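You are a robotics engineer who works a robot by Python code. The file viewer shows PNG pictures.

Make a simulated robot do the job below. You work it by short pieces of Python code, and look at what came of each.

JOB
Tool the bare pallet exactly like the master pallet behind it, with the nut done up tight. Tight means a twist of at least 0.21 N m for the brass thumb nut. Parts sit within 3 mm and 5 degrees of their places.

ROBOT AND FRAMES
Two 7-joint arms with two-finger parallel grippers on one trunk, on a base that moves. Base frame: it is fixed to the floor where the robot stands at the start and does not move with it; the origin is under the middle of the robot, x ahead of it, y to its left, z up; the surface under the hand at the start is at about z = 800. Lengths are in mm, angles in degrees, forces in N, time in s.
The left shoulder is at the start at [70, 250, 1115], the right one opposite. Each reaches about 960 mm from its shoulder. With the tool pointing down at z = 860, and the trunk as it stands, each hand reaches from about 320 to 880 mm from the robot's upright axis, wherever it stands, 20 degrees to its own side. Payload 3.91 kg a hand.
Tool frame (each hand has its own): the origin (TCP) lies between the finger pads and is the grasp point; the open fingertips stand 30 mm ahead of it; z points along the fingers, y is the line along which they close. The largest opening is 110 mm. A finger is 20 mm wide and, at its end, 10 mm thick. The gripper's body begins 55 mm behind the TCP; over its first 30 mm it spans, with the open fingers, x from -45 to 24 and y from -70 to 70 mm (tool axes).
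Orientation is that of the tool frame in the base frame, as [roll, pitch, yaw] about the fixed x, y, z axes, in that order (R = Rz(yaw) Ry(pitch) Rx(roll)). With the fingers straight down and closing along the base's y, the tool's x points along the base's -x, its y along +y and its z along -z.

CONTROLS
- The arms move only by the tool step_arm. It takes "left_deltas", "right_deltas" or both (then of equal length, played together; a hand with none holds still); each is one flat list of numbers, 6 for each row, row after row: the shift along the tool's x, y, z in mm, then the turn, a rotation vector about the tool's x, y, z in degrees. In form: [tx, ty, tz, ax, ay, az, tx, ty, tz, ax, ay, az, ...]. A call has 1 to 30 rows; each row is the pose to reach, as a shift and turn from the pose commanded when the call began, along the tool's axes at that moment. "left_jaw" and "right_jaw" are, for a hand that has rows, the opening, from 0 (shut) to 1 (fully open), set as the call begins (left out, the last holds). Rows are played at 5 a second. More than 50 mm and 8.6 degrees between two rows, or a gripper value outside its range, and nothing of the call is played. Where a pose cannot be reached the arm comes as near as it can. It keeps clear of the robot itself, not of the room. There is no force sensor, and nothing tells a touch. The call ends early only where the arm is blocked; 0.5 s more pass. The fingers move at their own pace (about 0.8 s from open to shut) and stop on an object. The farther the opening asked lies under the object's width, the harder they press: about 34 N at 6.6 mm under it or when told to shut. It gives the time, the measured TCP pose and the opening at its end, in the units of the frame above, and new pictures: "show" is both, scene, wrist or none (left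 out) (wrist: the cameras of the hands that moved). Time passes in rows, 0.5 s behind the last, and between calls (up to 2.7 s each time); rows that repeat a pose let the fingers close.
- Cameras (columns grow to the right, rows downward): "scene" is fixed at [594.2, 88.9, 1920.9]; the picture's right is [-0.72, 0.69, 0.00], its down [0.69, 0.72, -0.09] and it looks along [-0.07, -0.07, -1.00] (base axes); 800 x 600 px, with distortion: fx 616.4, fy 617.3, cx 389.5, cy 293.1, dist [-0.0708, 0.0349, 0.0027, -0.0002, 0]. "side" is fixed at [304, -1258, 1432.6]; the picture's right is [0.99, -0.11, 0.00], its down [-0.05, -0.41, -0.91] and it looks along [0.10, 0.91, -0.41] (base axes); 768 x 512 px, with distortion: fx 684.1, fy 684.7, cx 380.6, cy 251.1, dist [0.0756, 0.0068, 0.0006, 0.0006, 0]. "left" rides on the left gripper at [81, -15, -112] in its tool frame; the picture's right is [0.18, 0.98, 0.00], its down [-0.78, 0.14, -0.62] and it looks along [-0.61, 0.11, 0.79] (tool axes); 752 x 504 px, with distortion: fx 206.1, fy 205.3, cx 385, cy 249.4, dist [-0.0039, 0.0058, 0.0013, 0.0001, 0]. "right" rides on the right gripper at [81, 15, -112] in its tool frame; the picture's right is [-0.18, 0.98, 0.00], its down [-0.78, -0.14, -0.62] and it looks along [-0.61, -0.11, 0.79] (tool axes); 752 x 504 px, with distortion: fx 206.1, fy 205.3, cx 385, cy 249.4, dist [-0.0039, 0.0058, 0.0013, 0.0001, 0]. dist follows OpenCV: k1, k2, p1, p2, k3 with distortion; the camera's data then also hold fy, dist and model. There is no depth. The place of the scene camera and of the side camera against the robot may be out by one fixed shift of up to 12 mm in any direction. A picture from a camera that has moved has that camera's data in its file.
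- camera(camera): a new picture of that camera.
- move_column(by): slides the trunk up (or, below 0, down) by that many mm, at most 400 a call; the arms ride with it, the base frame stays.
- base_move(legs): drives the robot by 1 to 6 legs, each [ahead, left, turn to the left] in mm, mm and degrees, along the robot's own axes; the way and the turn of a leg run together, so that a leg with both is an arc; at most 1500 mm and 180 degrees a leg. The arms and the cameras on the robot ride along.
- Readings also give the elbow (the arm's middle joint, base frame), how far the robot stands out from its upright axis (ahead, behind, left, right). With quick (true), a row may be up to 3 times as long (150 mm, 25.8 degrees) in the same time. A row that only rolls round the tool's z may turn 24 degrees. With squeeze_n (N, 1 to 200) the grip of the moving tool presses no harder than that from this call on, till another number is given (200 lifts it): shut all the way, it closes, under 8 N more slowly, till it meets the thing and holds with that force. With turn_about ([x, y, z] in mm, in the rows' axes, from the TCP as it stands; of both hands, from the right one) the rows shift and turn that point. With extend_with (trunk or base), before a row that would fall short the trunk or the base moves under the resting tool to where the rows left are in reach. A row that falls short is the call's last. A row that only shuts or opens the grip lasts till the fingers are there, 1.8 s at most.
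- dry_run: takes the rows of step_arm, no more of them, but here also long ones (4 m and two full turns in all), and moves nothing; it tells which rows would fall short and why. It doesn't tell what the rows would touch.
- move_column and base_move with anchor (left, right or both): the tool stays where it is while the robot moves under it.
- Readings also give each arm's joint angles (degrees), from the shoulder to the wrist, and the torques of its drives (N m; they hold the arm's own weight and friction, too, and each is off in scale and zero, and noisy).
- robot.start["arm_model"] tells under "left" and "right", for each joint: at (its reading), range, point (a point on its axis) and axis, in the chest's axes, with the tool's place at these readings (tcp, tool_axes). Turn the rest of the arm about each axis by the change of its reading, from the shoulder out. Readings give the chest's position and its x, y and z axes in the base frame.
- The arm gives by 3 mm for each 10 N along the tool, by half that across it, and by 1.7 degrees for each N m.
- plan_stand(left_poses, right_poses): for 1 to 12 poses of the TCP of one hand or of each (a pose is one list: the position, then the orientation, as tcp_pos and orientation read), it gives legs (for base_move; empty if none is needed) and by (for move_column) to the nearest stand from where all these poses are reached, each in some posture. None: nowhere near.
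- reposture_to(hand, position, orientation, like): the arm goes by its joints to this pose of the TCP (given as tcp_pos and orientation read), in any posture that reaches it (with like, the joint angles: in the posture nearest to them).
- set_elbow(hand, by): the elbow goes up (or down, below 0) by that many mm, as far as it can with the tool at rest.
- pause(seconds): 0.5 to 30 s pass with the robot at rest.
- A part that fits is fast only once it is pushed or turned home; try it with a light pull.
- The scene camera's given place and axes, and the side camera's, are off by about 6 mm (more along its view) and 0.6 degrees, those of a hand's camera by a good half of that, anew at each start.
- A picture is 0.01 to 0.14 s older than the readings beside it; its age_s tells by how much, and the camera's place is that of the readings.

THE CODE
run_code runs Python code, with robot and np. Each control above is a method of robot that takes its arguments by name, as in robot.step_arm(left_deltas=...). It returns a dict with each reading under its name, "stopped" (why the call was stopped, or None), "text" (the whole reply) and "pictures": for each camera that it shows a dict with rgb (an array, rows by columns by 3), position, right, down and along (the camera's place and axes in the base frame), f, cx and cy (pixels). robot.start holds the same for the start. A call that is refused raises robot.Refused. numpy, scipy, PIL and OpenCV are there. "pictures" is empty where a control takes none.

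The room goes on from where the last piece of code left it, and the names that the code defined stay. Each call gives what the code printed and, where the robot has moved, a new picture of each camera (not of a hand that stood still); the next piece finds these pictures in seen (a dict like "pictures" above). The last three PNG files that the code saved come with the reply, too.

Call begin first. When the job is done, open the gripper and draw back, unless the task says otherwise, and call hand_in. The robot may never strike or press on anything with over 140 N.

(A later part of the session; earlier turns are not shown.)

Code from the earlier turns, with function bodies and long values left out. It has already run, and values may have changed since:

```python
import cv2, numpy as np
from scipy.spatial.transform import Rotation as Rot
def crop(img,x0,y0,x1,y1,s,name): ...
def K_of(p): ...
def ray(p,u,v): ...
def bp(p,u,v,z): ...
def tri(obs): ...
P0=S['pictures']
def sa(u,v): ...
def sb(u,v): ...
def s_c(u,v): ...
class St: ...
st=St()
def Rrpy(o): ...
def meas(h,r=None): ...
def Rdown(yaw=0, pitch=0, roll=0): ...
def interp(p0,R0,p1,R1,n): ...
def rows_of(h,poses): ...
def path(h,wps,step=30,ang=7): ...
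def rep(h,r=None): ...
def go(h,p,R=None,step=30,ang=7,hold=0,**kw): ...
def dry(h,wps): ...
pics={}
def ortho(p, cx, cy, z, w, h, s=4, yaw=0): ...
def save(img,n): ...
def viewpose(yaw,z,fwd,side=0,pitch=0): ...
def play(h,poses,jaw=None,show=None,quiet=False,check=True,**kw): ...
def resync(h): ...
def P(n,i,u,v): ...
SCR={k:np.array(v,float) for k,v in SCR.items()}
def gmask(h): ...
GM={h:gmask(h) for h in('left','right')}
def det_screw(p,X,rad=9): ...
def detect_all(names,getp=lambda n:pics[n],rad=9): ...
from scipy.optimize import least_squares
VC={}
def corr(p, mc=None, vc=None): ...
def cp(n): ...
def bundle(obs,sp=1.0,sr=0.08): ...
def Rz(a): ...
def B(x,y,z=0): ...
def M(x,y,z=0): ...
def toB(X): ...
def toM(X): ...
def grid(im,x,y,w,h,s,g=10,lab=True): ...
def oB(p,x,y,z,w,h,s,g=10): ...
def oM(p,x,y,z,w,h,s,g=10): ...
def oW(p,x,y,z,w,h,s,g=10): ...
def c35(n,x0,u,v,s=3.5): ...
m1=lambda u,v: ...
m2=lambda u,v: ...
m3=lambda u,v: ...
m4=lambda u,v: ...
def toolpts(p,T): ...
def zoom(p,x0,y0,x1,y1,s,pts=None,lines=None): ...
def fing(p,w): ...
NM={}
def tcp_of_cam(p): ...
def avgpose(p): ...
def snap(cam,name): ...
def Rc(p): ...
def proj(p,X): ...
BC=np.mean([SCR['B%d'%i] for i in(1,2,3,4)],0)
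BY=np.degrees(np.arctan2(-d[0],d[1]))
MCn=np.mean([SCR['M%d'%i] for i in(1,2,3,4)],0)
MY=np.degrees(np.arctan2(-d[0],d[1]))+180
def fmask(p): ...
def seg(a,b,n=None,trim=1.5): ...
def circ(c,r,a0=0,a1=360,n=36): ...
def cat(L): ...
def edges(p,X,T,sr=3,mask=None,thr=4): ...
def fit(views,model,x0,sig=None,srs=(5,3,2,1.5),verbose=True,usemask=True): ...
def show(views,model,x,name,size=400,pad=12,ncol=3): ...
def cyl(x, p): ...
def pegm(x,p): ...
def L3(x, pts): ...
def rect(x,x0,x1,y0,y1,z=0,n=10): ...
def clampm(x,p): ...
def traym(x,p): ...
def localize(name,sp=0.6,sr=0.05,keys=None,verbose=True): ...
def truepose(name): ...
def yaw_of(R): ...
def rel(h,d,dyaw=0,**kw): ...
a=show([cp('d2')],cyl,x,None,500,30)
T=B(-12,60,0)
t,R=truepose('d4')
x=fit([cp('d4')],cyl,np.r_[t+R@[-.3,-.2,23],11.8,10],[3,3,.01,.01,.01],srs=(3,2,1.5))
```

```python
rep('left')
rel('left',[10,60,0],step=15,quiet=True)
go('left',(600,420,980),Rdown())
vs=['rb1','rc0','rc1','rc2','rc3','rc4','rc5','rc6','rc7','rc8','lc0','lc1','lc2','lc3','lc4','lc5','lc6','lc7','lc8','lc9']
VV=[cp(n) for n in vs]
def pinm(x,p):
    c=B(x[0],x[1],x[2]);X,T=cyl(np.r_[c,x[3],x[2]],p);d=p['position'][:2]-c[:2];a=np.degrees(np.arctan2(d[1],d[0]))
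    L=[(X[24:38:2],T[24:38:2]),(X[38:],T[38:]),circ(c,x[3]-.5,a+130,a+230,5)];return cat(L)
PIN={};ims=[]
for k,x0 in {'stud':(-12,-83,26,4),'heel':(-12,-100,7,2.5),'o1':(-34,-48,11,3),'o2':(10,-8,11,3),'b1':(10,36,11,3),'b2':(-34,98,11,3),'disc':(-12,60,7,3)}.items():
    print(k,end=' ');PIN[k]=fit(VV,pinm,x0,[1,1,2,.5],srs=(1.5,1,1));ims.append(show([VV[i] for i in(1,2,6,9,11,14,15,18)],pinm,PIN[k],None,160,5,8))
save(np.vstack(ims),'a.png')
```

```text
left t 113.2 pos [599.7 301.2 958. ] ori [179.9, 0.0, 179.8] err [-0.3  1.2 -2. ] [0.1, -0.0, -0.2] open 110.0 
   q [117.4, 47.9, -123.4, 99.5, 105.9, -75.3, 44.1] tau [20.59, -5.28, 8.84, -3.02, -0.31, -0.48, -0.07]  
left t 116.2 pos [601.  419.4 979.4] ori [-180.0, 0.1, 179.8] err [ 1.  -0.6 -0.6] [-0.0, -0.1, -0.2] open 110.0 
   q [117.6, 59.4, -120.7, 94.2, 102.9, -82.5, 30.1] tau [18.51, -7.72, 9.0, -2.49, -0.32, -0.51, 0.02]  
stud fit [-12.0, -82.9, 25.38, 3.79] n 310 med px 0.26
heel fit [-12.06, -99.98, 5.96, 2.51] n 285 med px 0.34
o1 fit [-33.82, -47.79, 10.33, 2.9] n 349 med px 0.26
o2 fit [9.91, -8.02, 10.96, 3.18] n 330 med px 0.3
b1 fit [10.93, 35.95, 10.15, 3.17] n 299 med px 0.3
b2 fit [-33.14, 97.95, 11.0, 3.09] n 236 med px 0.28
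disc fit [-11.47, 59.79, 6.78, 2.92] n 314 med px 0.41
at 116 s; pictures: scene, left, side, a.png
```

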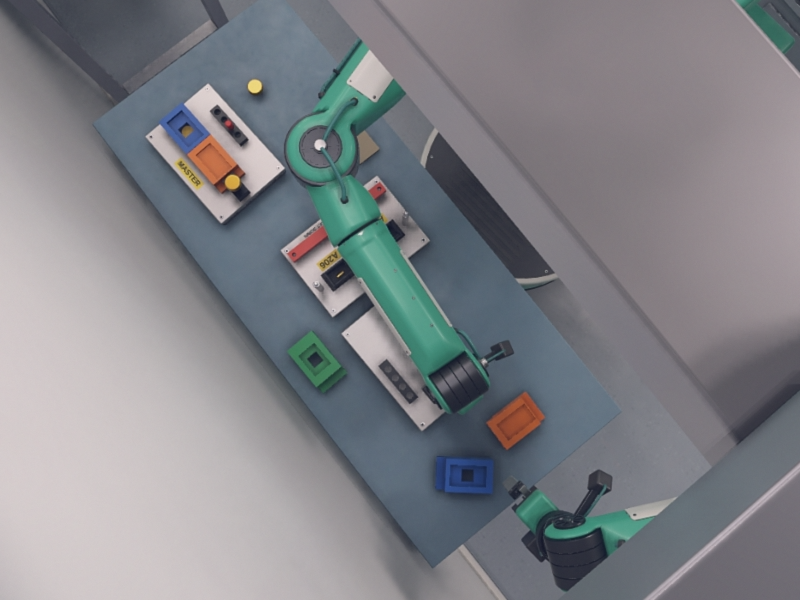

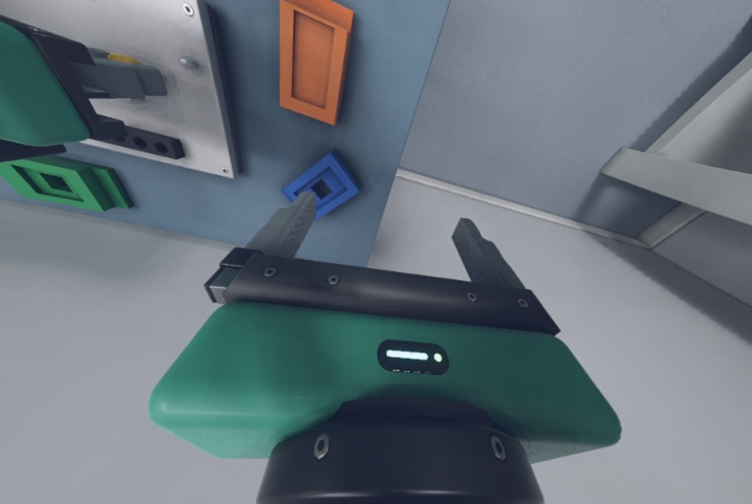

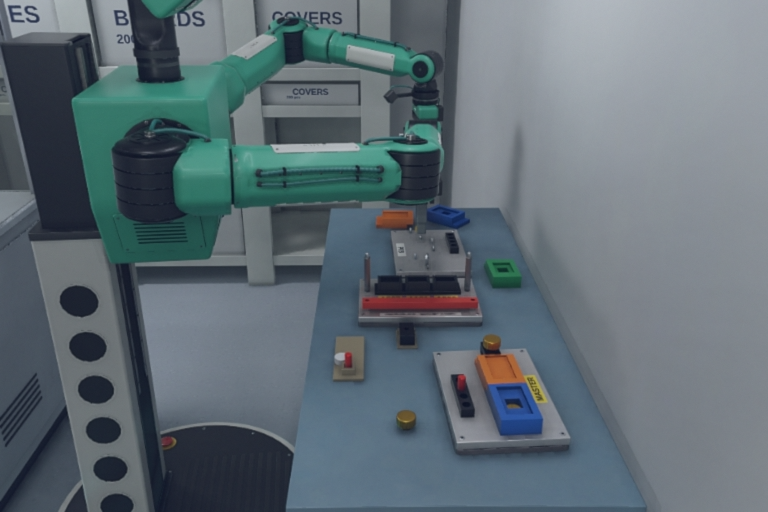

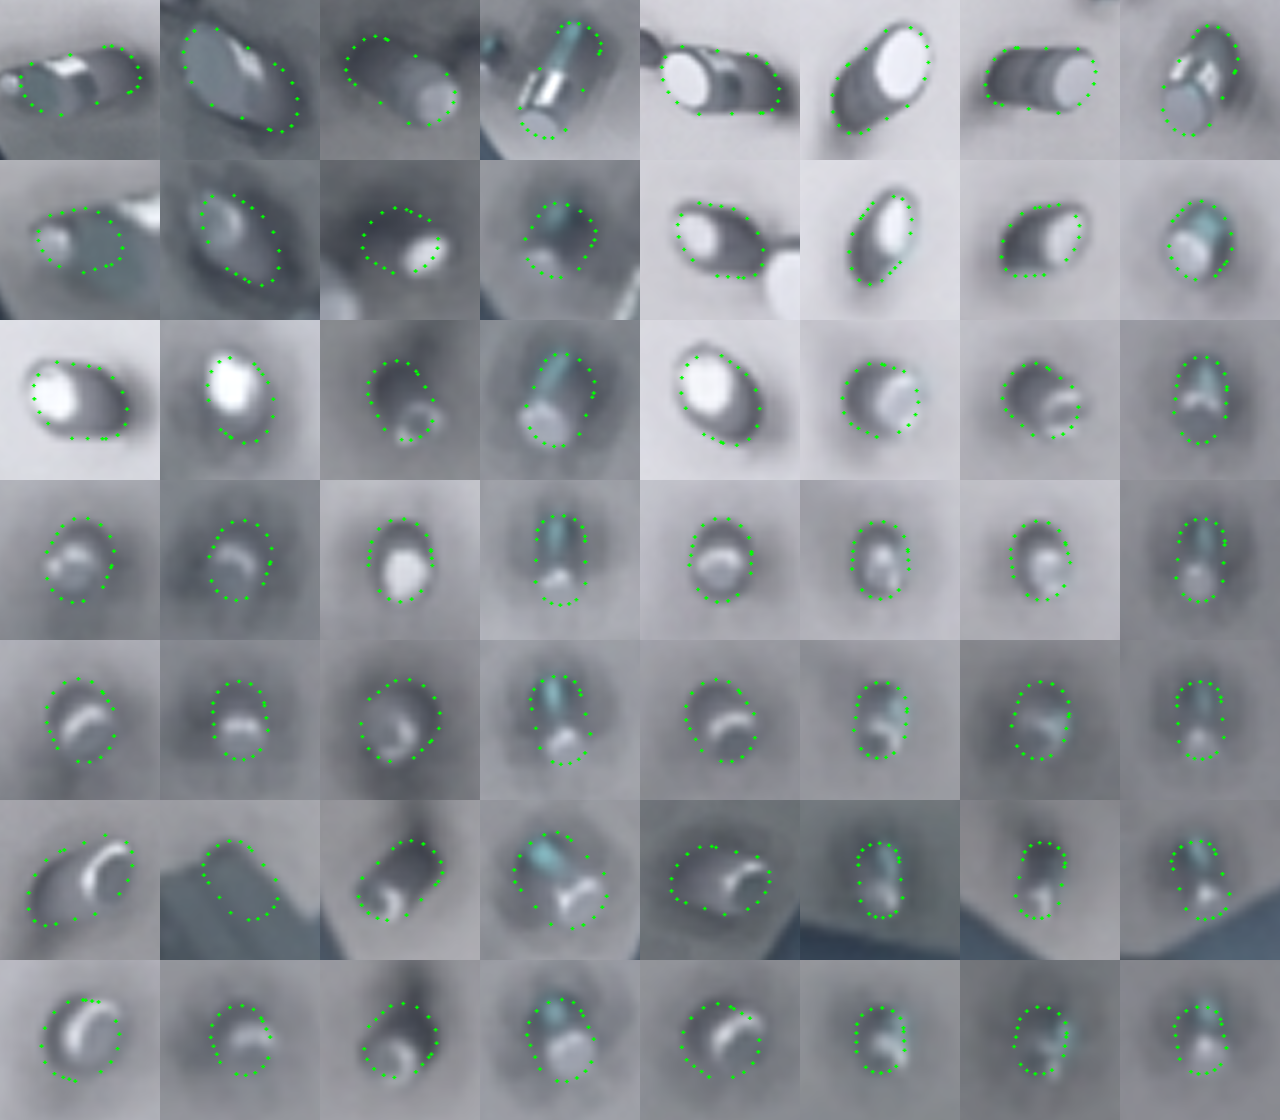

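```python
print('shelf',tri([(seen['left'],621,148),(pics['l_far'],648,155),(P0['left'],638,166)]),st.last['stands out'],st.last['left_elbow'])
def look_part(h,name,model,xt,sig,mk):
    snap(h,name);localize(name);t,R=truepose(name);return t,R
def discpos(name):
    snap('right',name);localize(name);t,R=truepose(name)
    x=fit([cp(name)],cyl,np.r_[t+R@[-.3,-.2,23],11.8,10],[3,3,.01,.01,.01],srs=(3,2,1.5),verbose=False);print('in tool',R.T@(x[:3]-t),'in B',toB(x[:3]),'tcp',toB(t));return toB(x[:3]),x
b,x=discpos('d5')
rel('right',Rz(BY)@(np.array([-11.8,59.9,19.5])-b),step=4,hold=2)
b,x=discpos('d6')
```

```text
shelf (array([ 540.3, 1459.9,   98.2]), [array([ 1. , -0.7]), array([-1. , -0.2]), array([-0. ,  0.7])]) [653.0, 290.0, 670.0, 313.0] [266.8, 586.9, 1216.1]
loc ['B1', 'B2'] [-0.5, 1.02, 0.16, 0.0, 0.0, 0.02] res 0.04
in tool [-0.3 -0.  23. ] in B [-12.8  60.1  27.6] tcp [-13.2  60.2  50.6]
right t 117.4 pos [556.1 176.8 863.8] ori [-179.8, 0.2, 175.7] err [-0.6 -0.3 -0.1] [-0.21, -0.18, 0.06] open 22.8 
   q [86.5, -6.9, -95.8, 72.3, -92.2, 83.8, -96.3] tau [23.16, -1.16, 9.1, -0.87, -0.04, -0.25, -0.19]  
loc ['B1', 'B2'] [0.12, 0.37, -0.38, 0.01, -0.0, 0.0] res 0.02
in tool [-0.2 -0.2 23. ] in B [-11.3  59.3  19.4] tcp [-11.6  59.5  42.4]
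at 117 s; pictures: scene, right, side
```

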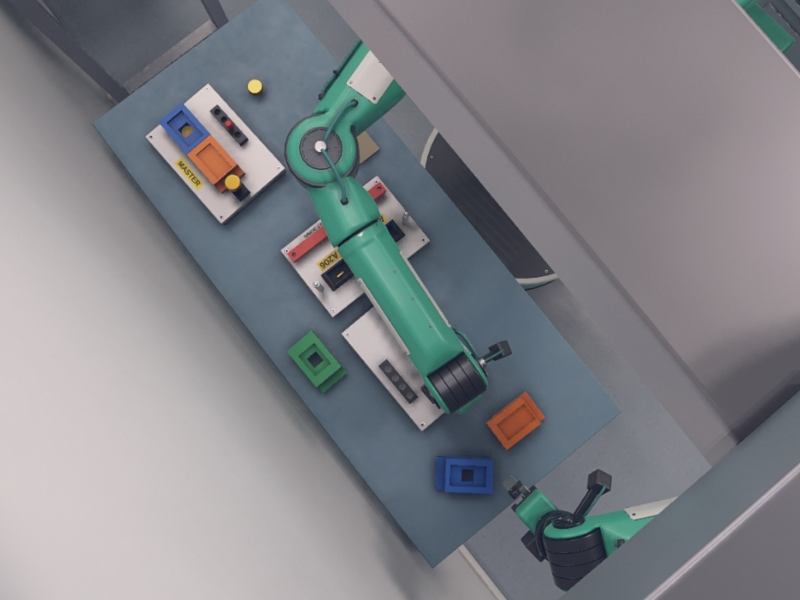

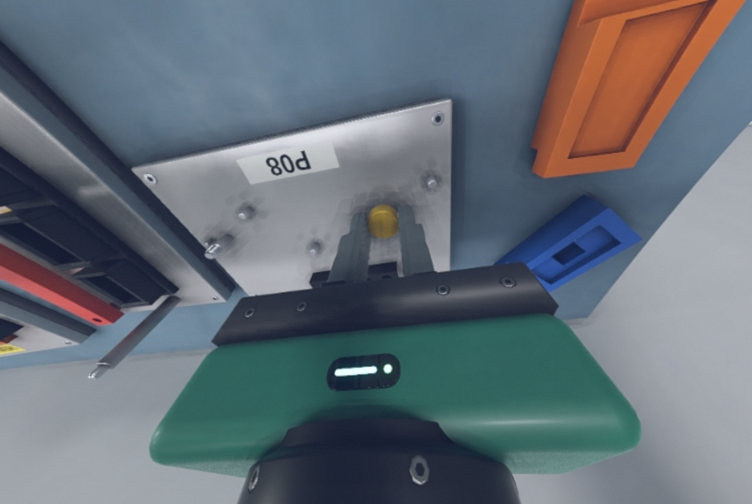

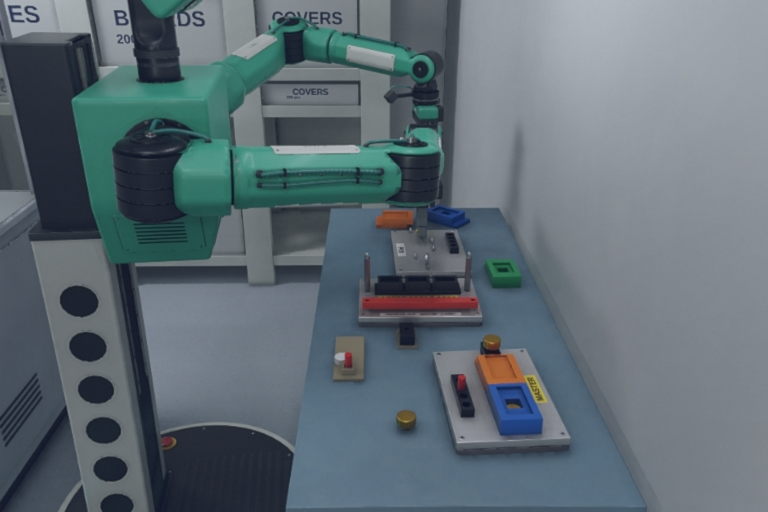

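```python
rel('right',Rz(BY)@[-0.3,0.4,-3.5],step=2,hold=1)
b,x=discpos('d7')
rel('right',[0,0,-3],step=1.5,hold=1)
b,x=discpos('d8')
save(np.hstack([show([cp('d7')],cyl,x,None,600,30),show([cp('d8')],cyl,x,None,600,30)]),'a.png')
```

```text
right t 118.0 pos [556.3 177.4 859.4] ori [-179.8, 0.2, 175.7] err [-0.1 -0.1 -1. ] [-0.21, -0.18, 0.06] open 22.8 
   q [86.2, -6.9, -96.0, 72.2, -92.4, 83.5, -96.3] tau [23.48, -0.51, 9.15, 0.01, -0.21, -0.32, -0.11]  
loc ['B1', 'B2'] [0.22, -0.38, -0.3, 0.0, -0.0, 0.0] res 0.02
in tool [-0.2 -0.2 23. ] in B [-11.5  59.   15.1] tcp [-11.8  59.3  38.1]
right t 118.7 pos [555.1 177.5 858.4] ori [-179.8, 0.2, 175.7] err [-1.3 -0.   1. ] [-0.21, -0.18, 0.06] open 22.8 
   q [85.9, -7.0, -96.2, 72.0, -92.5, 83.3, -96.3] tau [23.12, -0.99, 8.97, -0.57, -0.14, -0.34, -0.19]  
loc ['B1', 'B2'] [0.64, 0.24, -0.95, 0.01, -0.01, 0.01] res 0.03
in tool [-0.2 -0.2 23. ] in B [-11.5  60.   12.2] tcp [-11.9  60.4  35.2]
at 119 s; pictures: scene, right, side, a.png
```

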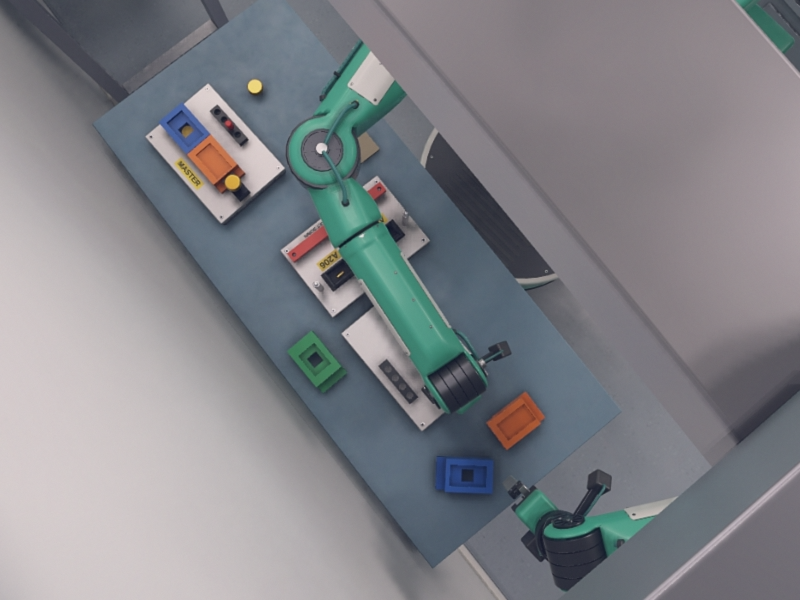

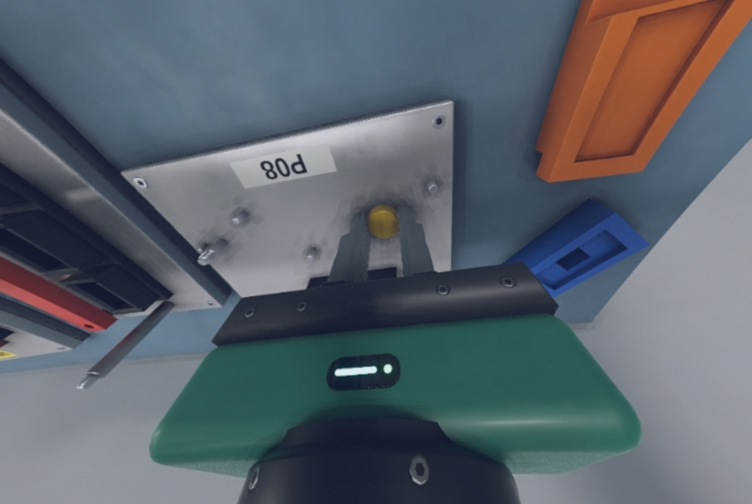

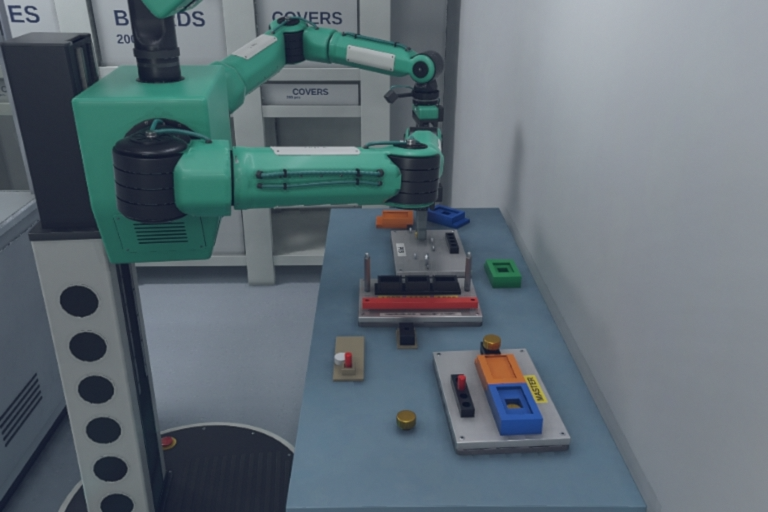

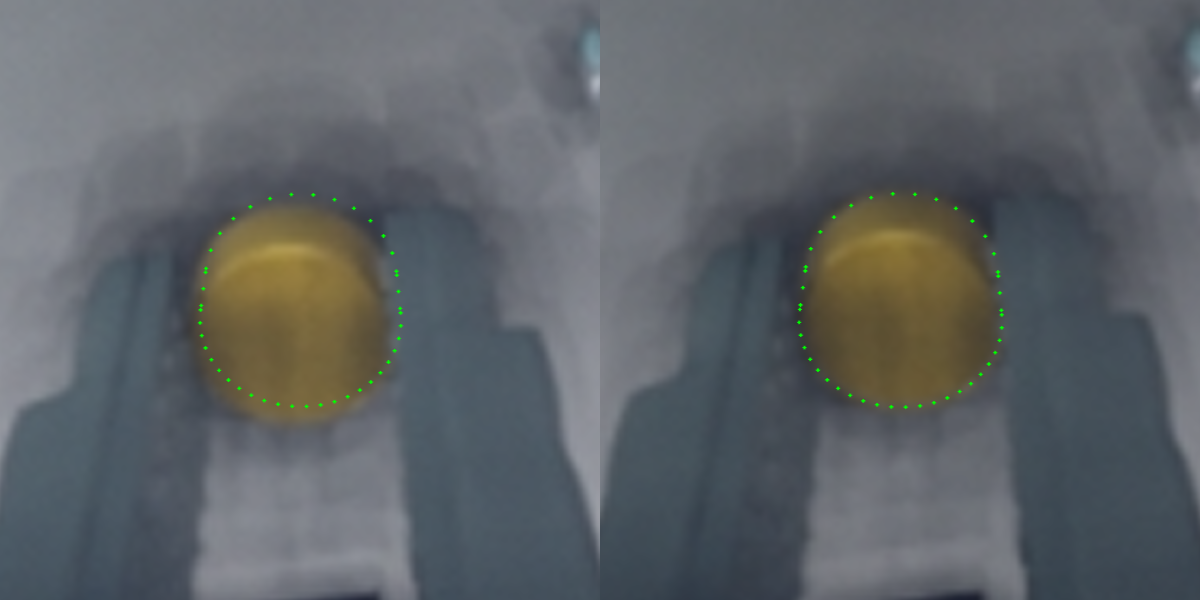

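```python
rel('right',[0,0,-2],step=1,hold=1);b,x=discpos('d9')
rel('right',[0,0,-1.5],step=1,hold=1);b,x=discpos('d10')
if b[2]<11:
    rel('right',[0,0,0.7],jaw=36,hold=3)
    rel('right',[0,0,45],step=12,hold=2)
    snap('right','d11');localize('d11');x=fit([cp('d11')],cyl,np.r_[B(-11.8,59.9,10),11.8,10],[3,3,.01,.01,.01],srs=(3,2,1.5));print(toB(x[:3]))
    save(show([cp('d11')],cyl,x,None,600,30),'a.png')
```

```text
right t 119.4 pos [556.3 176.7 856. ] ori [-179.8, 0.2, 175.7] err [-0.1 -0.8  0.6] [-0.21, -0.18, 0.06] open 22.8 
   q [85.8, -7.1, -96.3, 71.8, -92.7, 83.2, -96.4] tau [23.34, -1.51, 8.92, -0.79, -0.21, -0.34, -0.16]  
loc ['B1', 'B2'] [-0.02, 0.79, -0.92, 0.01, -0.01, 0.01] res 0.03
in tool [-0.3 -0.2 23. ] in B [-11.3  60.1  10.2] tcp [-11.7  60.4  33.2]
right t 120.2 pos [556.3 178.1 853.4] ori [-179.8, 0.2, 175.7] err [-0.1  0.6 -0.5] [-0.21, -0.18, 0.06] open 22.8 
   q [85.7, -7.1, -96.4, 71.9, -92.7, 83.1, -96.4] tau [23.27, -1.13, 8.92, -0.62, -0.25, -0.31, -0.17]  
loc ['B1', 'B2'] [0.09, 0.04, -0.68, 0.01, -0.01, 0.01] res 0.02
in tool [-0.3 -0.3 23. ] in B [-11.3  59.9   8.7] tcp [-11.7  60.3  31.7]
right t 121.4 pos [555.5 177.6 854.9] ori [-179.8, 0.2, 175.7] err [-0.9  0.1  0.3] [-0.21, -0.18, 0.06] open 35.8 
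   q [85.8, -7.0, -96.3, 72.0, -92.6, 83.2, -96.3] tau [23.27, -1.01, 8.99, -0.44, -0.14, -0.25, -0.14]  
right t 123.0 pos [557.6 177.7 900.2] ori [-179.8, 0.2, 175.8] err [1.2 0.2 0.6] [-0.21, -0.18, 0.16] open 35.8 
   q [89.3, -6.7, -93.7, 72.9, -90.1, 86.4, -96.1] tau [23.69, -0.12, 9.01, -0.65, -0.17, -0.3, -0.13]  
loc ['B1', 'B2', 'F2'] [-0.88, 0.35, 0.52, -0.02, 0.03, -0.01] res 0.09
fit [554.94, 177.65, 832.1, 11.79, 10.0] n 43 med px 0.1
[-12.8  60.3  10. ]
at 123 s; pictures: scene, right, side, a.png
```

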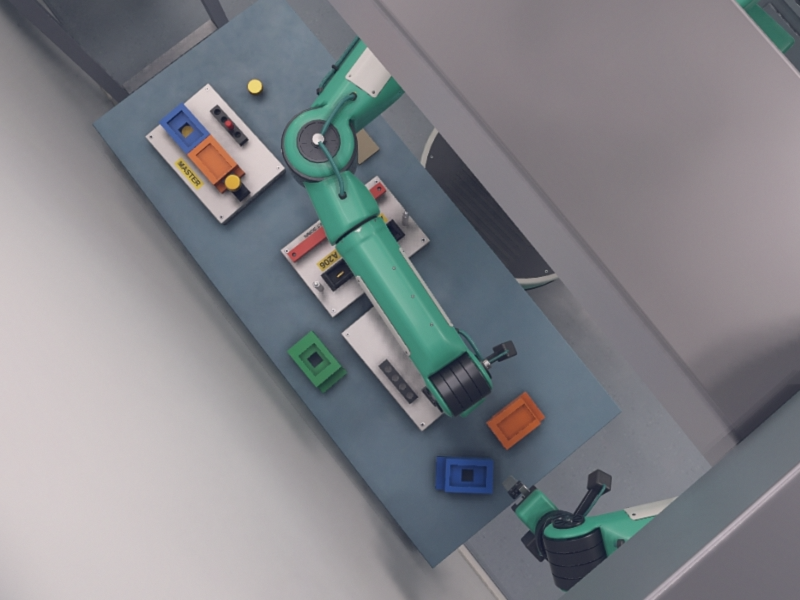

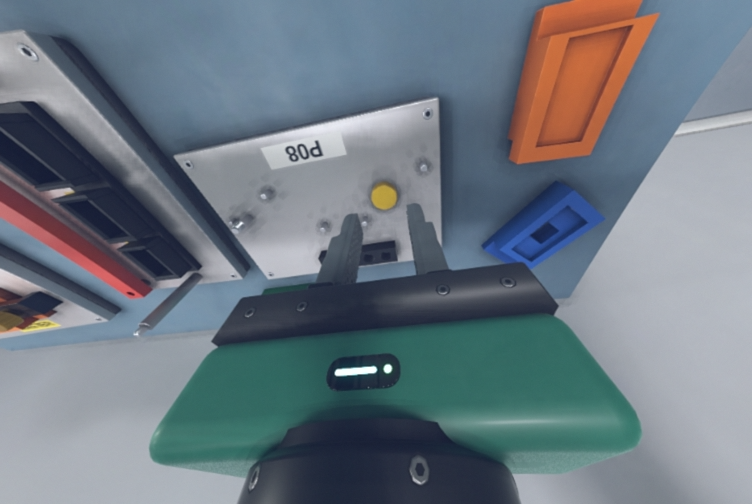

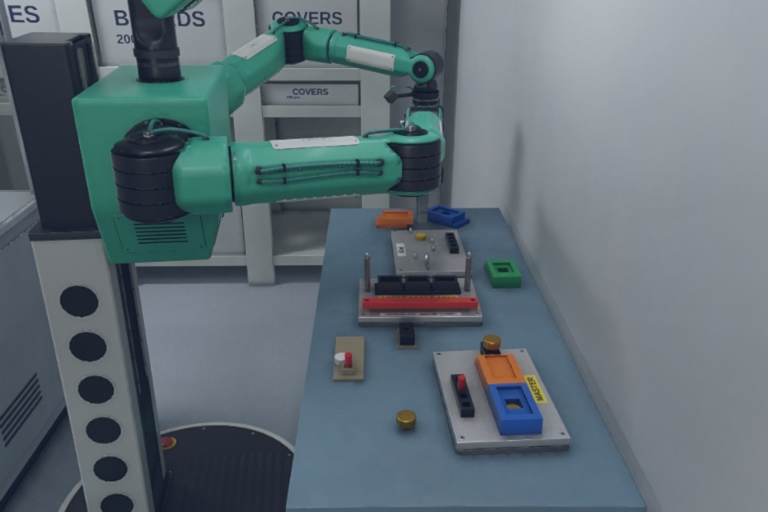

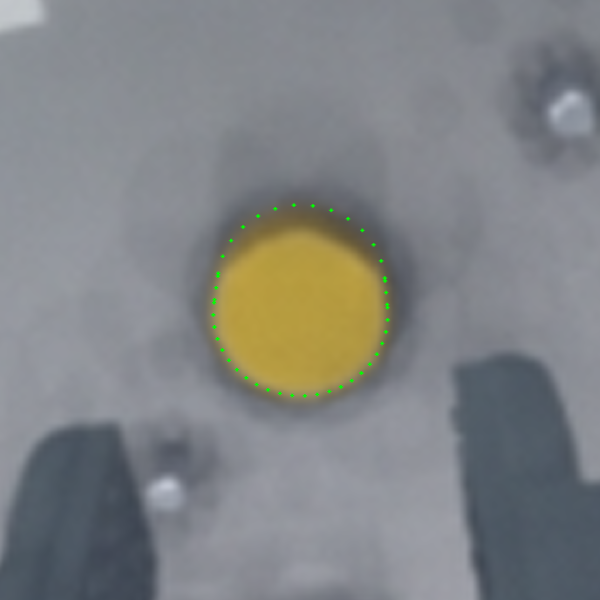

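```python
go('right',(555,150,970),Rdown(),quiet=True)
go('right',(480,-260,970),Rdown(),jaw=50)
def FB(): return [BC[0],BC[1],BC[2],BY]
def box_edges(F,p,x0,x1,y0,y1,z0,z1,n=10,inner=False,vert=True):
    # silhouette edges of a box (and, with inner, the top edges over the visible sides)
    c=(p['position']-np.array(F[:3]))@Rz(F[3]);cs=[(x0,y0),(x1,y0),(x1,y1),(x0,y1)];vis=[c[1]<y0,c[0]>x1,c[1]>y1,c[0]<x0];L=[]
    for i in range(4):
        a,b=cs[i],cs[(i+1)%4];z=z0 if vis[i] else z1
        L.append(seg(*L3(F,[[*a,z],[*b,z]]),n))
        if inner and vis[i]:L.append(seg(*L3(F,[[*a,z1],[*b,z1]]),n))
        if vert and vis[i]!=vis[i-1]:L.append(seg(*L3(F,[[*a,z0],[*a,z1]]),3,2))
    return L
def stripm(x,p): return cat(box_edges(FB(),p,x[0],x[1],x[2],x[3],x[4],x[5],n=10) )
def outm(x,p):
    c=toB(p['position']);L=rect(FB(),x[0],x[1],x[2],x[3],x[4],n=20);vis=[c[1]<-113,c[0]>78,c[1]>113,c[0]<-78]
    return cat([l for l,v in zip(L,vis) if not v])
def labm(x,p): return cat(rect(FB(),x[0],x[1],x[2],x[3],x[4],n=10))
xs=fit(VV,stripm,[44,64,-26,62,0,14],[2]*6,srs=(2,1.5));xo=fit(VV,outm,[-78,78,-113,113,0],[2]*5,srs=(2,1.5));xl=fit(VV,labm,[-71,-53,-35,35,0],[2]*5,srs=(2,1.5))
def holem(x,p): return cat([circ(B(x[0],x[1]+i*x[2],x[3]),x[4],n=16) for i in range(4)])
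V2=[cp(n) for n in('rc3','rc4','rc5','lc4','lc5','lc6','rc6')]
xh=fit(V2,holem,[54,-12,20,xs[5],6.5],[1,1,.3,.5,1],srs=(2,1.5))
save(np.vstack([show(V2[:4],stripm,xs,None,300,8,4),show(V2[:4],holem,xh,None,300,8,4),show(V2[3:],holem,xh,None,300,8,4)]),'a.png')
```

```text
right t 127.5 pos [ 479.  -258.8  971.7] ori [-179.7, 0.2, 179.8] err [-1.   1.2  1.7] [-0.3, -0.2, -0.2] open 49.8 
   q [93.6, 58.8, -88.1, 122.6, -86.1, 93.3, -115.9] tau [16.57, -0.99, 8.41, -1.83, -0.13, -0.18, -0.1]  
fit [44.12, 63.92, -25.97, 61.9, -0.58, 13.19] n 899 med px 0.11
fit [-78.51, 78.52, -113.57, 113.47, -0.95] n 1110 med px 0.14
fit [-71.03, -52.95, -35.03, 35.08, -0.42] n 682 med px 0.13
fit [53.96, -10.14, 19.99, 13.32, 6.33] n 358 med px 0.2
at 128 s; pictures: scene, right, side, a.png
```

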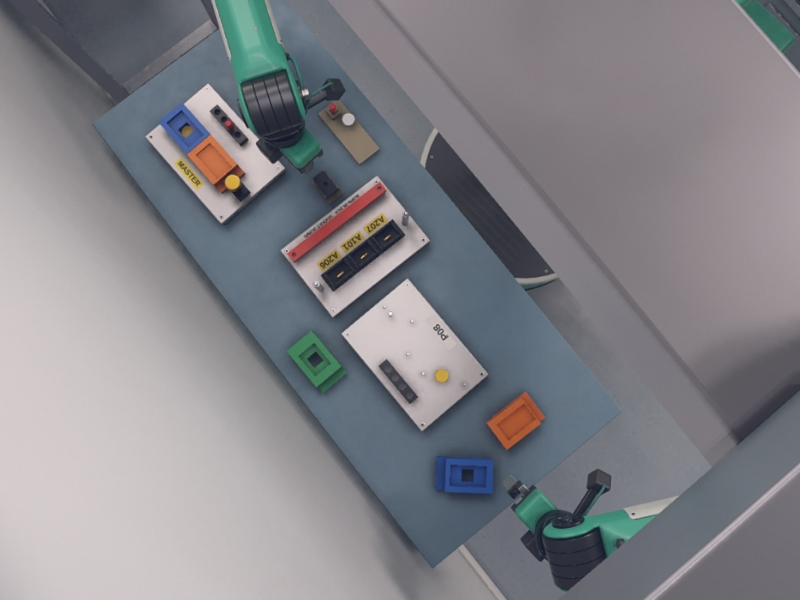

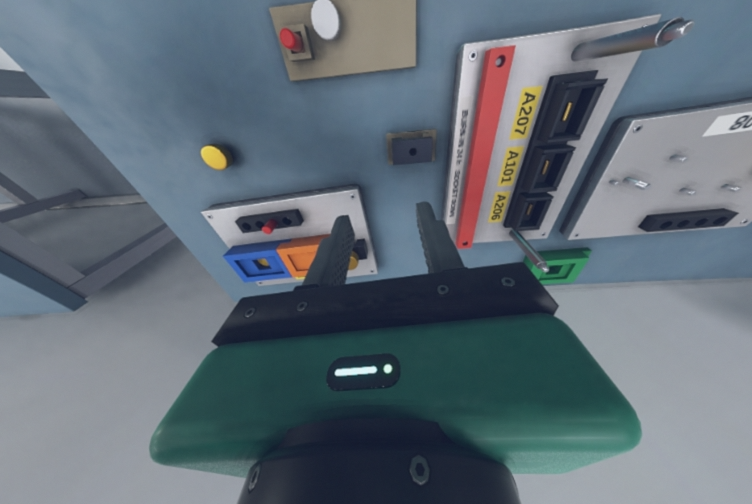

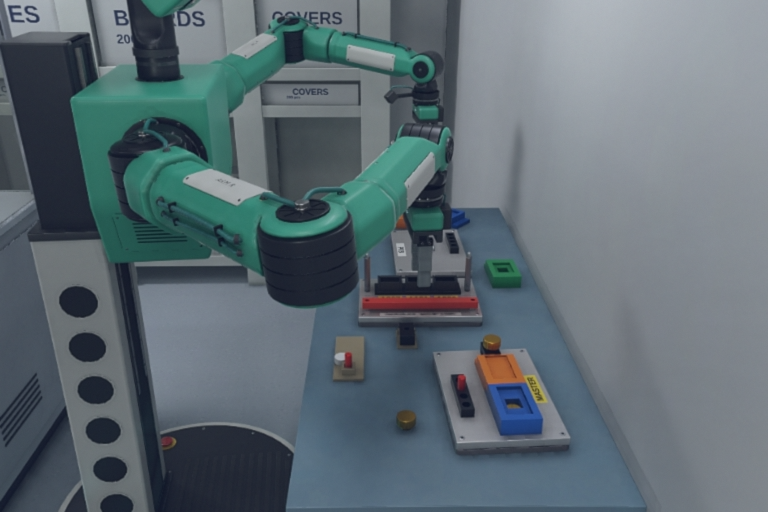

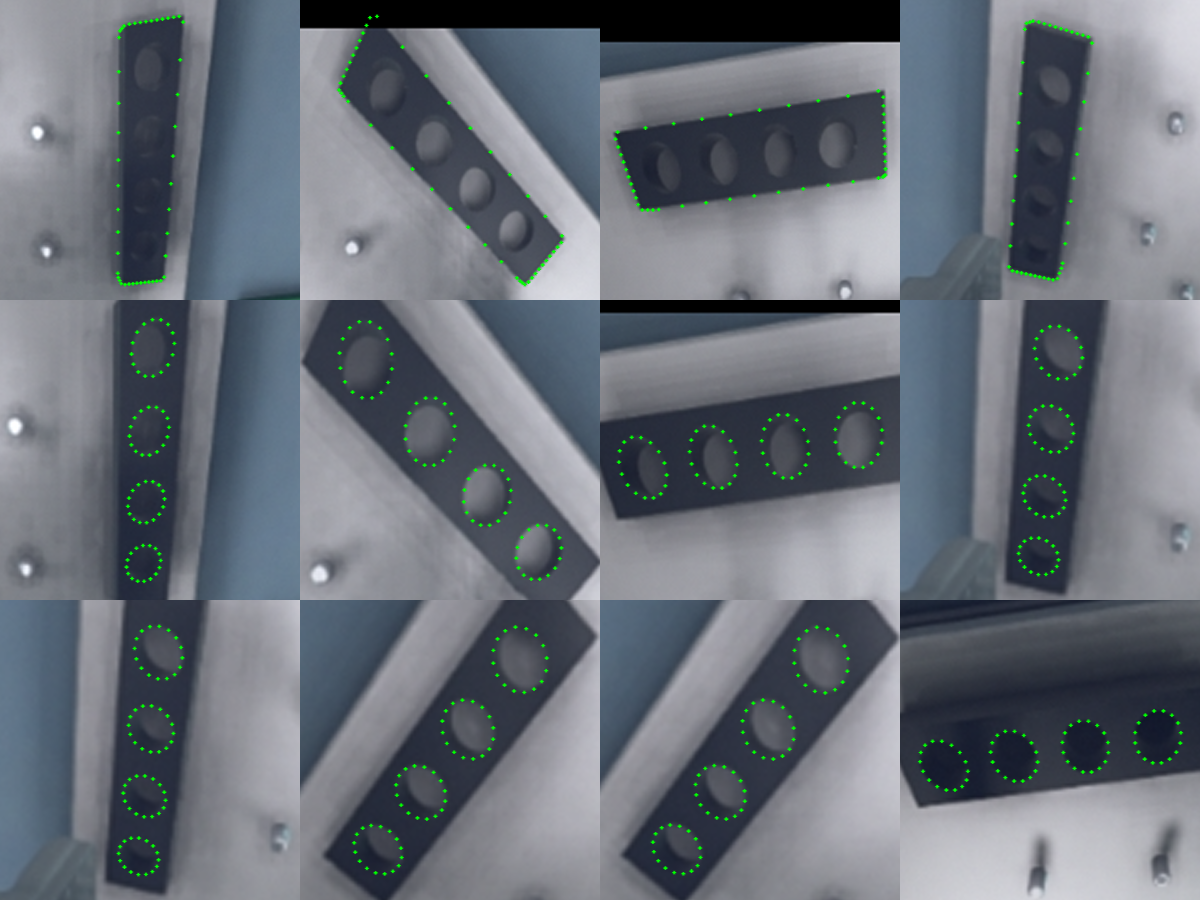

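```python
def FM(): return [MCn[0],MCn[1],MCn[2],MY]
def pallet_edges(F,p,label=True,strip=True):
    c=(p['position']-np.array(F[:3]))@Rz(F[3]);L=rect(F,-78.5,78.5,-113.5,113.5,-.95,n=24);vis=[c[1]<-113,c[0]>78,c[1]>113,c[0]<-78]
    L=[l for l,v in zip(L,vis) if not v]
    if label:L+=rect(F,-71,-53,-35,35,-.42,n=8)
    if strip:L+=box_edges(F,p,44.1,63.9,-26,61.9,-.6,13.25,n=10)
    return cat(L)
def boxmask(q,F,x0,x1,y0,y1,z0,z1,m=None,d=5):
    mm=np.zeros((504,752),np.uint8);u=proj(q,L3(F,[[x,y,z] for x in(x0,x1) for y in(y0,y1) for z in(z0,z1)]))
    cv2.fillConvexPoly(mm,cv2.convexHull(np.round(np.clip(u,-2000,2000)).astype('i4')),1);mm=cv2.dilate(mm,np.ones((d,d),np.uint8));return mm if m is None else mm|m
def localize2(name,which='B',boxes=(),sp=0.7,sr=0.06,verbose=True):
    p=pics[name];q=corr(p);m=fmask(p);F=FB() if which=='B' else FM();O=[]
    for b in boxes:m=boxmask(q,*b,m=m)
    old=GM[p['hand']];GM[p['hand']]=m
    try:
        for k,X in SCR.items():
            d=det_screw(q,X,4)
            if d is not None:O.append((k,X,d[0]))
    finally:GM[p['hand']]=old
    v=np.zeros(6);X,T=pallet_edges(F,q,which=='B')
    front=((X-q['position'])@Rc(q))[:,2]>30;X,T=X[front],T[front]
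    for sr_ in(3,1.5):
        e=edges(corr(p,None,v),X,T,sr_,m)
        def f(v):
            q=corr(p,None,v);r=[((proj(q,X)-e[0])*e[1]).sum(1)[e[2]]/.4,v/np.array([sp]*3+[sr]*3)]
            if O:r.append(((proj(q,[o[1] for o in O])-[o[2] for o in O])/.15).ravel())
            return np.concatenate(r)
        s=least_squares(f,v,loss='cauchy',f_scale=2);v=s.x
    VC[name]=v;n=e[2].sum();sd=np.sqrt(np.diag(np.linalg.inv(s.jac.T@s.jac)))
    if verbose:print('loc',name,[o[0] for o in O],n,np.round(v,2).tolist(),'sd',np.round(sd[:3],2).tolist(),'med',np.round(np.median(np.abs(s.fun[:n]))*.4,2))
MB=[(FM(),-41,17,-74,105,0,25),(FM(),-26,2,-108,-60,0,38),(FM(),47,61,3,17,10,34)]
for n in('m1','m2','m3','m4'):localize2(n,'M',MB)
VM=[cp(n) for n in('m1','m2','m3','m4')]
def mtop(x,p):
    F=FM();L=rect(F,x[0],x[1],x[2],x[3],x[4],n=12);c=toM(p['position']);return cat(L)
r1=fit(VM,mtop,[-41,17,19.5,104.3,24.5],[2]*5,srs=(3,2,1.5));r2=fit(VM,mtop,[-30.5,6.5,28,93,24.5],[2]*5,srs=(3,2,1.5))
r3=fit(VM,mtop,[-41,17,-58,19,24.5],[2]*5,srs=(3,2,1.5));r4=fit(VM,mtop,[-29.5,5.5,-55,7,24.5],[2]*5,srs=(3,2,1.5));r5=fit(VM,mtop,[-22.4,-1.5,49.3,70.5,19.5],[2]*5,srs=(3,2,1.5))
allm=lambda x,p:cat([mtop(r,p) for r in(r1,r2,r3,r4,r5)])
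show(VM,allm,None,'a.png',640,6,2)
ims=[]
for n,a,yw in[('bl1',(640,335,900),-44),('bl2',(675,300,880),-44),('bl3',(620,340,900),10),('or1',(520,345,890),-180),('or2',(560,345,890),-180),('or3',(560,300,900),-100)]:
    go('left',a,Rdown(yw),hold=3,quiet=True,jaw=90);snap('left',n);localize2(n,'B',[(FB(),-24,0,48,72,0,10)]);ims.append(pics[n]['rgb'][:300,100:700])
rep('left')
save(np.vstack([np.hstack(ims[i:i+2]) for i in range(0,6,2)]),'b.png')
```

```text
loc m1 ['F4', 'M1', 'M4'] 101 [-0.27, -0.14, 0.06, -0.03, 0.01, -0.03] sd [0.08, 0.1, 0.09] med 0.11
loc m2 ['M2', 'M3'] 38 [-0.09, 0.16, -0.09, 0.0, 0.0, 0.01] sd [0.11, 0.14, 0.14] med 0.13
loc m3 ['F4', 'M1', 'M2', 'M3'] 87 [0.27, 0.53, -0.0, -0.04, 0.01, -0.01] sd [0.09, 0.1, 0.09] med 0.09
loc m4 ['F4', 'M1', 'M4'] 65 [-0.09, -0.19, 0.13, -0.02, 0.02, -0.01] sd [0.08, 0.08, 0.07] med 0.09
fit [-41.19, 16.86, 19.3, 104.37, 25.11] n 176 med px 0.1
fit [-30.93, 6.6, 27.46, 92.84, 25.13] n 173 med px 0.1
fit [-41.12, 16.95, -58.19, 19.28, 25.2] n 175 med px 0.14
fit [-29.87, 5.67, -55.83, 7.75, 24.94] n 178 med px 0.12
fit [-23.03, -1.19, 49.22, 71.17, 19.16] n 190 med px 0.09
loc bl1 ['B2'] 83 [0.39, 0.64, 0.32, 0.11, 0.09, 0.04] sd [0.26, 0.37, 0.53] med 0.18
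loc bl2 ['B2'] 87 [0.33, -0.2, 0.59, 0.13, 0.04, 0.07] sd [0.16, 0.16, 0.23] med 0.1
loc bl3 ['B4'] 51 [0.42, -0.22, 0.09, -0.02, -0.01, 0.05] sd [0.25, 0.23, 0.37] med 0.07
Traceback (most recent call last):
  File "code29", line 43, in <module>
    go('left',a,Rdown(yw),hold=3,quiet=True,jaw=90);snap('left',n);localize2(n,'B',[(FB(),-24,0,48,72,0,10)]);ims.append(pics[n]['rgb'][:300,100:700])
    ~~^^^^^^^^^^^^^^^^^^^^^^^^^^^^^^^^^^^^^^^^^^^^^
  File "code3", line 47, in go
    return play(h,poses,**kw)
  File "code9", line 9, in play
    if 'every row is in reach' not in t: raise RuntimeError(t)
                                         ^^^^^^^^^^^^^^^^^^^^^
RuntimeError: left hand would fall short: row 19, 20, 21, 22, 23, 24, 25, 26, 27, 28 (row 19: joint 3, 7 at its end (1 is at the shoulder); short by 7.0 mm and 8.0 degrees; another posture of the arm reaches the last pose; with extend_with the robot looks for a place from which the rows are in reach)
at 134 s; pictures: scene, left, side, a.png
```

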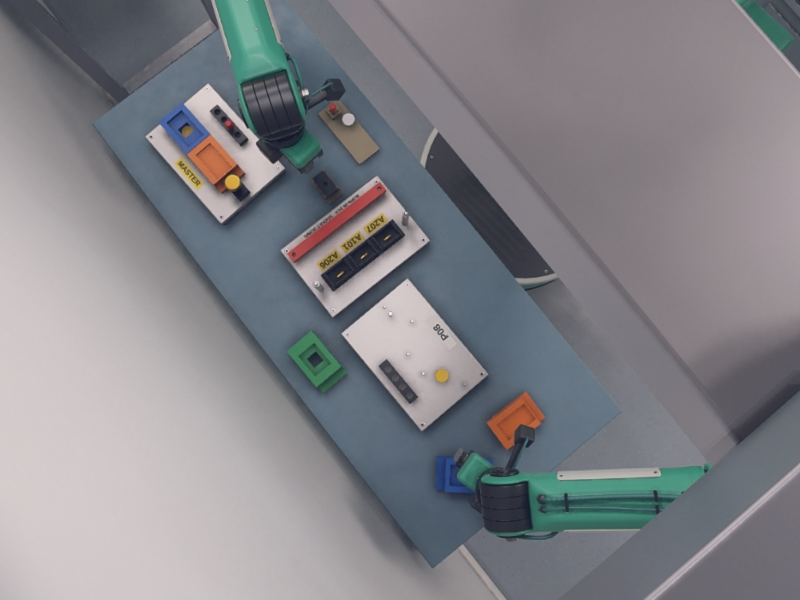

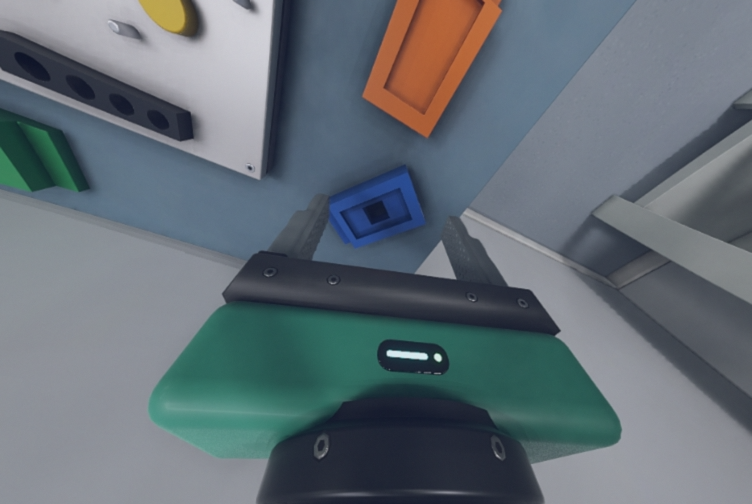

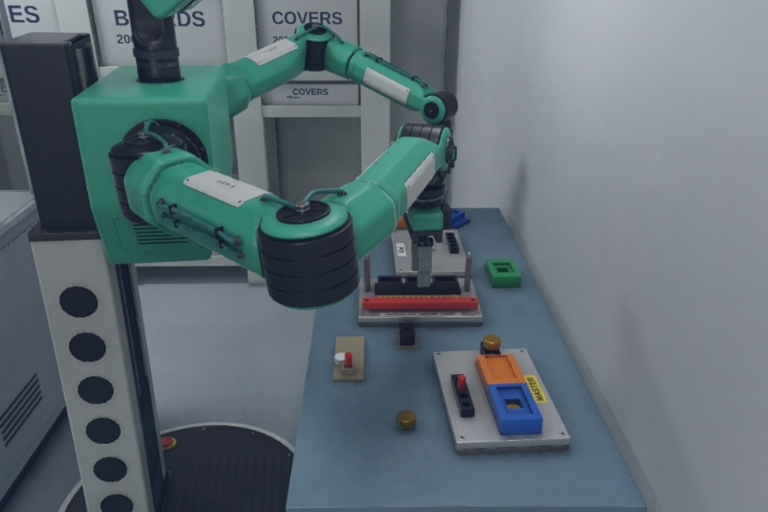

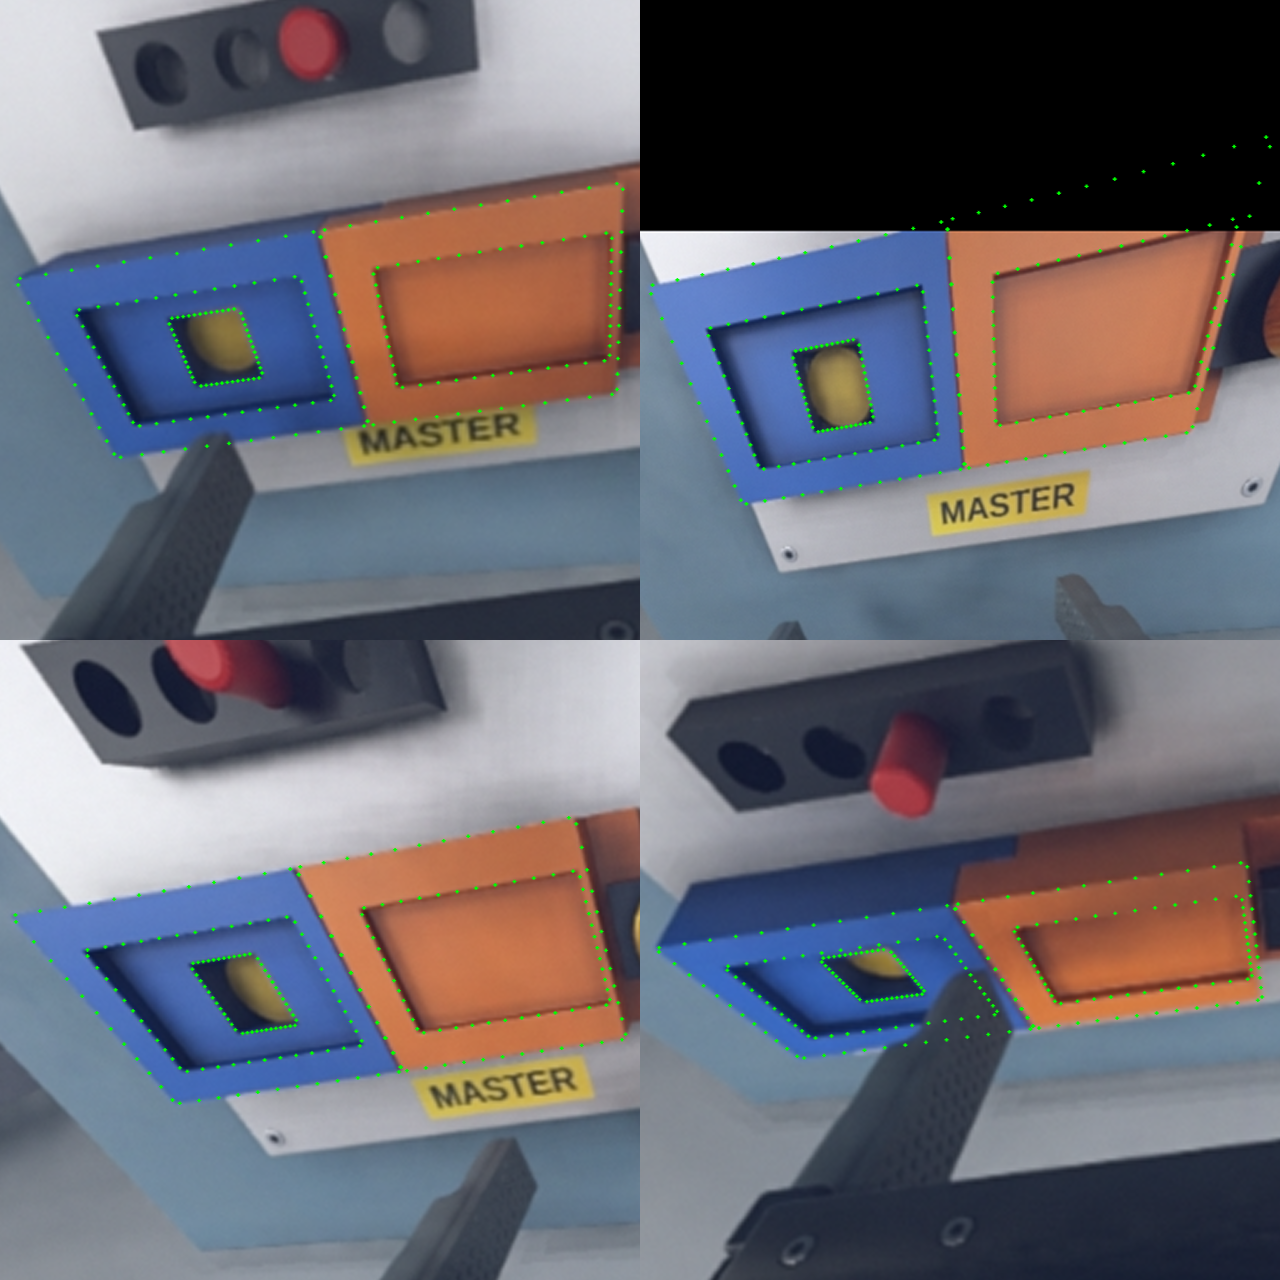

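```python
def goyaw(h,p,yaw,y0=None,hold=3,step=30,ang=7,**kw):
    # turn through the stated yaw values, never the short way round by accident
    p0,R0=st.cmd[h];y0=st.yaw[h] if y0 is None else y0;p=np.array(p,float)
    n=max(1,int(np.ceil(abs(yaw-y0)/60)));w=[(p0+(p-p0)*k/n,Rdown(y0+(yaw-y0)*k/n)) for k in range(1,n+1)]
    poses=path(h,w,step,ang);r=play(h,poses+[poses[-1]]*hold,**kw);st.yaw[h]=yaw;return r
st.yaw={'left':10,'right':0}
DB=[(FB(),-24,0,48,72,0,10)]
for n,a,yw in[('or3',(560,300,900),-100),('or1',(520,345,890),-180),('or2',(560,345,890),-180)]:
    goyaw('left',a,yw,quiet=True);snap('left',n);localize2(n,'B',DB);ims.append(pics[n]['rgb'][:300,100:700])
rep('left')
save(np.vstack([np.hstack(ims[i:i+2]) for i in range(0,6,2)]),'b.png')
def over(h,X,yaw,z):
    R=Rdown(yaw);o=R@NM[h][0];return np.array([X[0]-o[0],X[1]-o[1],z])
for n,X,yw in[('pv1',B(-10,70),-150),('pv2',B(10,36),-94),('pv3',B(-33,98),-94),('pv4',B(-33,98),-10),('pv5',B(10,30),-10)]:
    goyaw('left',over('left',X,yw,890),yw,quiet=True);snap('left',n);localize2(n,'B',DB)
rows=[]
for (x,y) in[(10,36),(-34,98),(10,-8),(-34,-48)]:
    rows.append(np.hstack([oB(cp('pv%d'%i),x,y,10.3,20,20,12,2) for i in range(1,6)]))
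save(np.vstack(rows),'a.png')
```

```text
loc or3 ['B2'] 2 [0.27, 0.49, -0.45, 0.01, -0.01, -0.0] sd [0.27, 0.53, 0.63] med 0.13
loc or1 ['B2', 'B4'] 94 [-0.09, 1.08, 0.22, 0.03, -0.04, -0.04] sd [0.15, 0.12, 0.19] med 0.12
loc or2 ['B4'] 115 [0.36, -0.3, -0.11, 0.07, -0.11, 0.03] sd [0.17, 0.21, 0.29] med 0.11
left t 141.9 pos [560.8 346.  890.4] ori [-180.0, -0.2, -0.1] err [0.8 1.  0.4] [-0.0, -0.2, -0.1] open 90.0 
   q [106.7, 58.3, -118.3, 105.8, 94.4, -74.1, -135.4] tau [18.45, -3.86, 9.27, -0.85, -0.3, -0.41, -0.05]  
loc pv1 ['B2', 'B3', 'F3'] 126 [1.05, 0.15, 0.25, -0.05, -0.05, 0.05] sd [0.1, 0.08, 0.11] med 0.1
loc pv2 ['B3'] 122 [-0.33, -0.09, -0.72, -0.01, 0.02, 0.0] sd [0.1, 0.07, 0.08] med 0.11
loc pv3 ['B2', 'B4'] 106 [-0.96, -0.36, -0.16, 0.02, -0.04, -0.02] sd [0.11, 0.09, 0.11] med 0.11
loc pv4 ['B3', 'B4', 'F3'] 112 [0.25, 0.05, -0.0, 0.04, 0.03, 0.06] sd [0.11, 0.07, 0.14] med 0.13
loc pv5 ['B3', 'B4', 'F3'] 101 [0.4, 0.24, -0.36, 0.11, -0.0, 0.04] sd [0.09, 0.11, 0.11] med 0.11
at 153 s; pictures: scene, left, side, b.png, a.png
```

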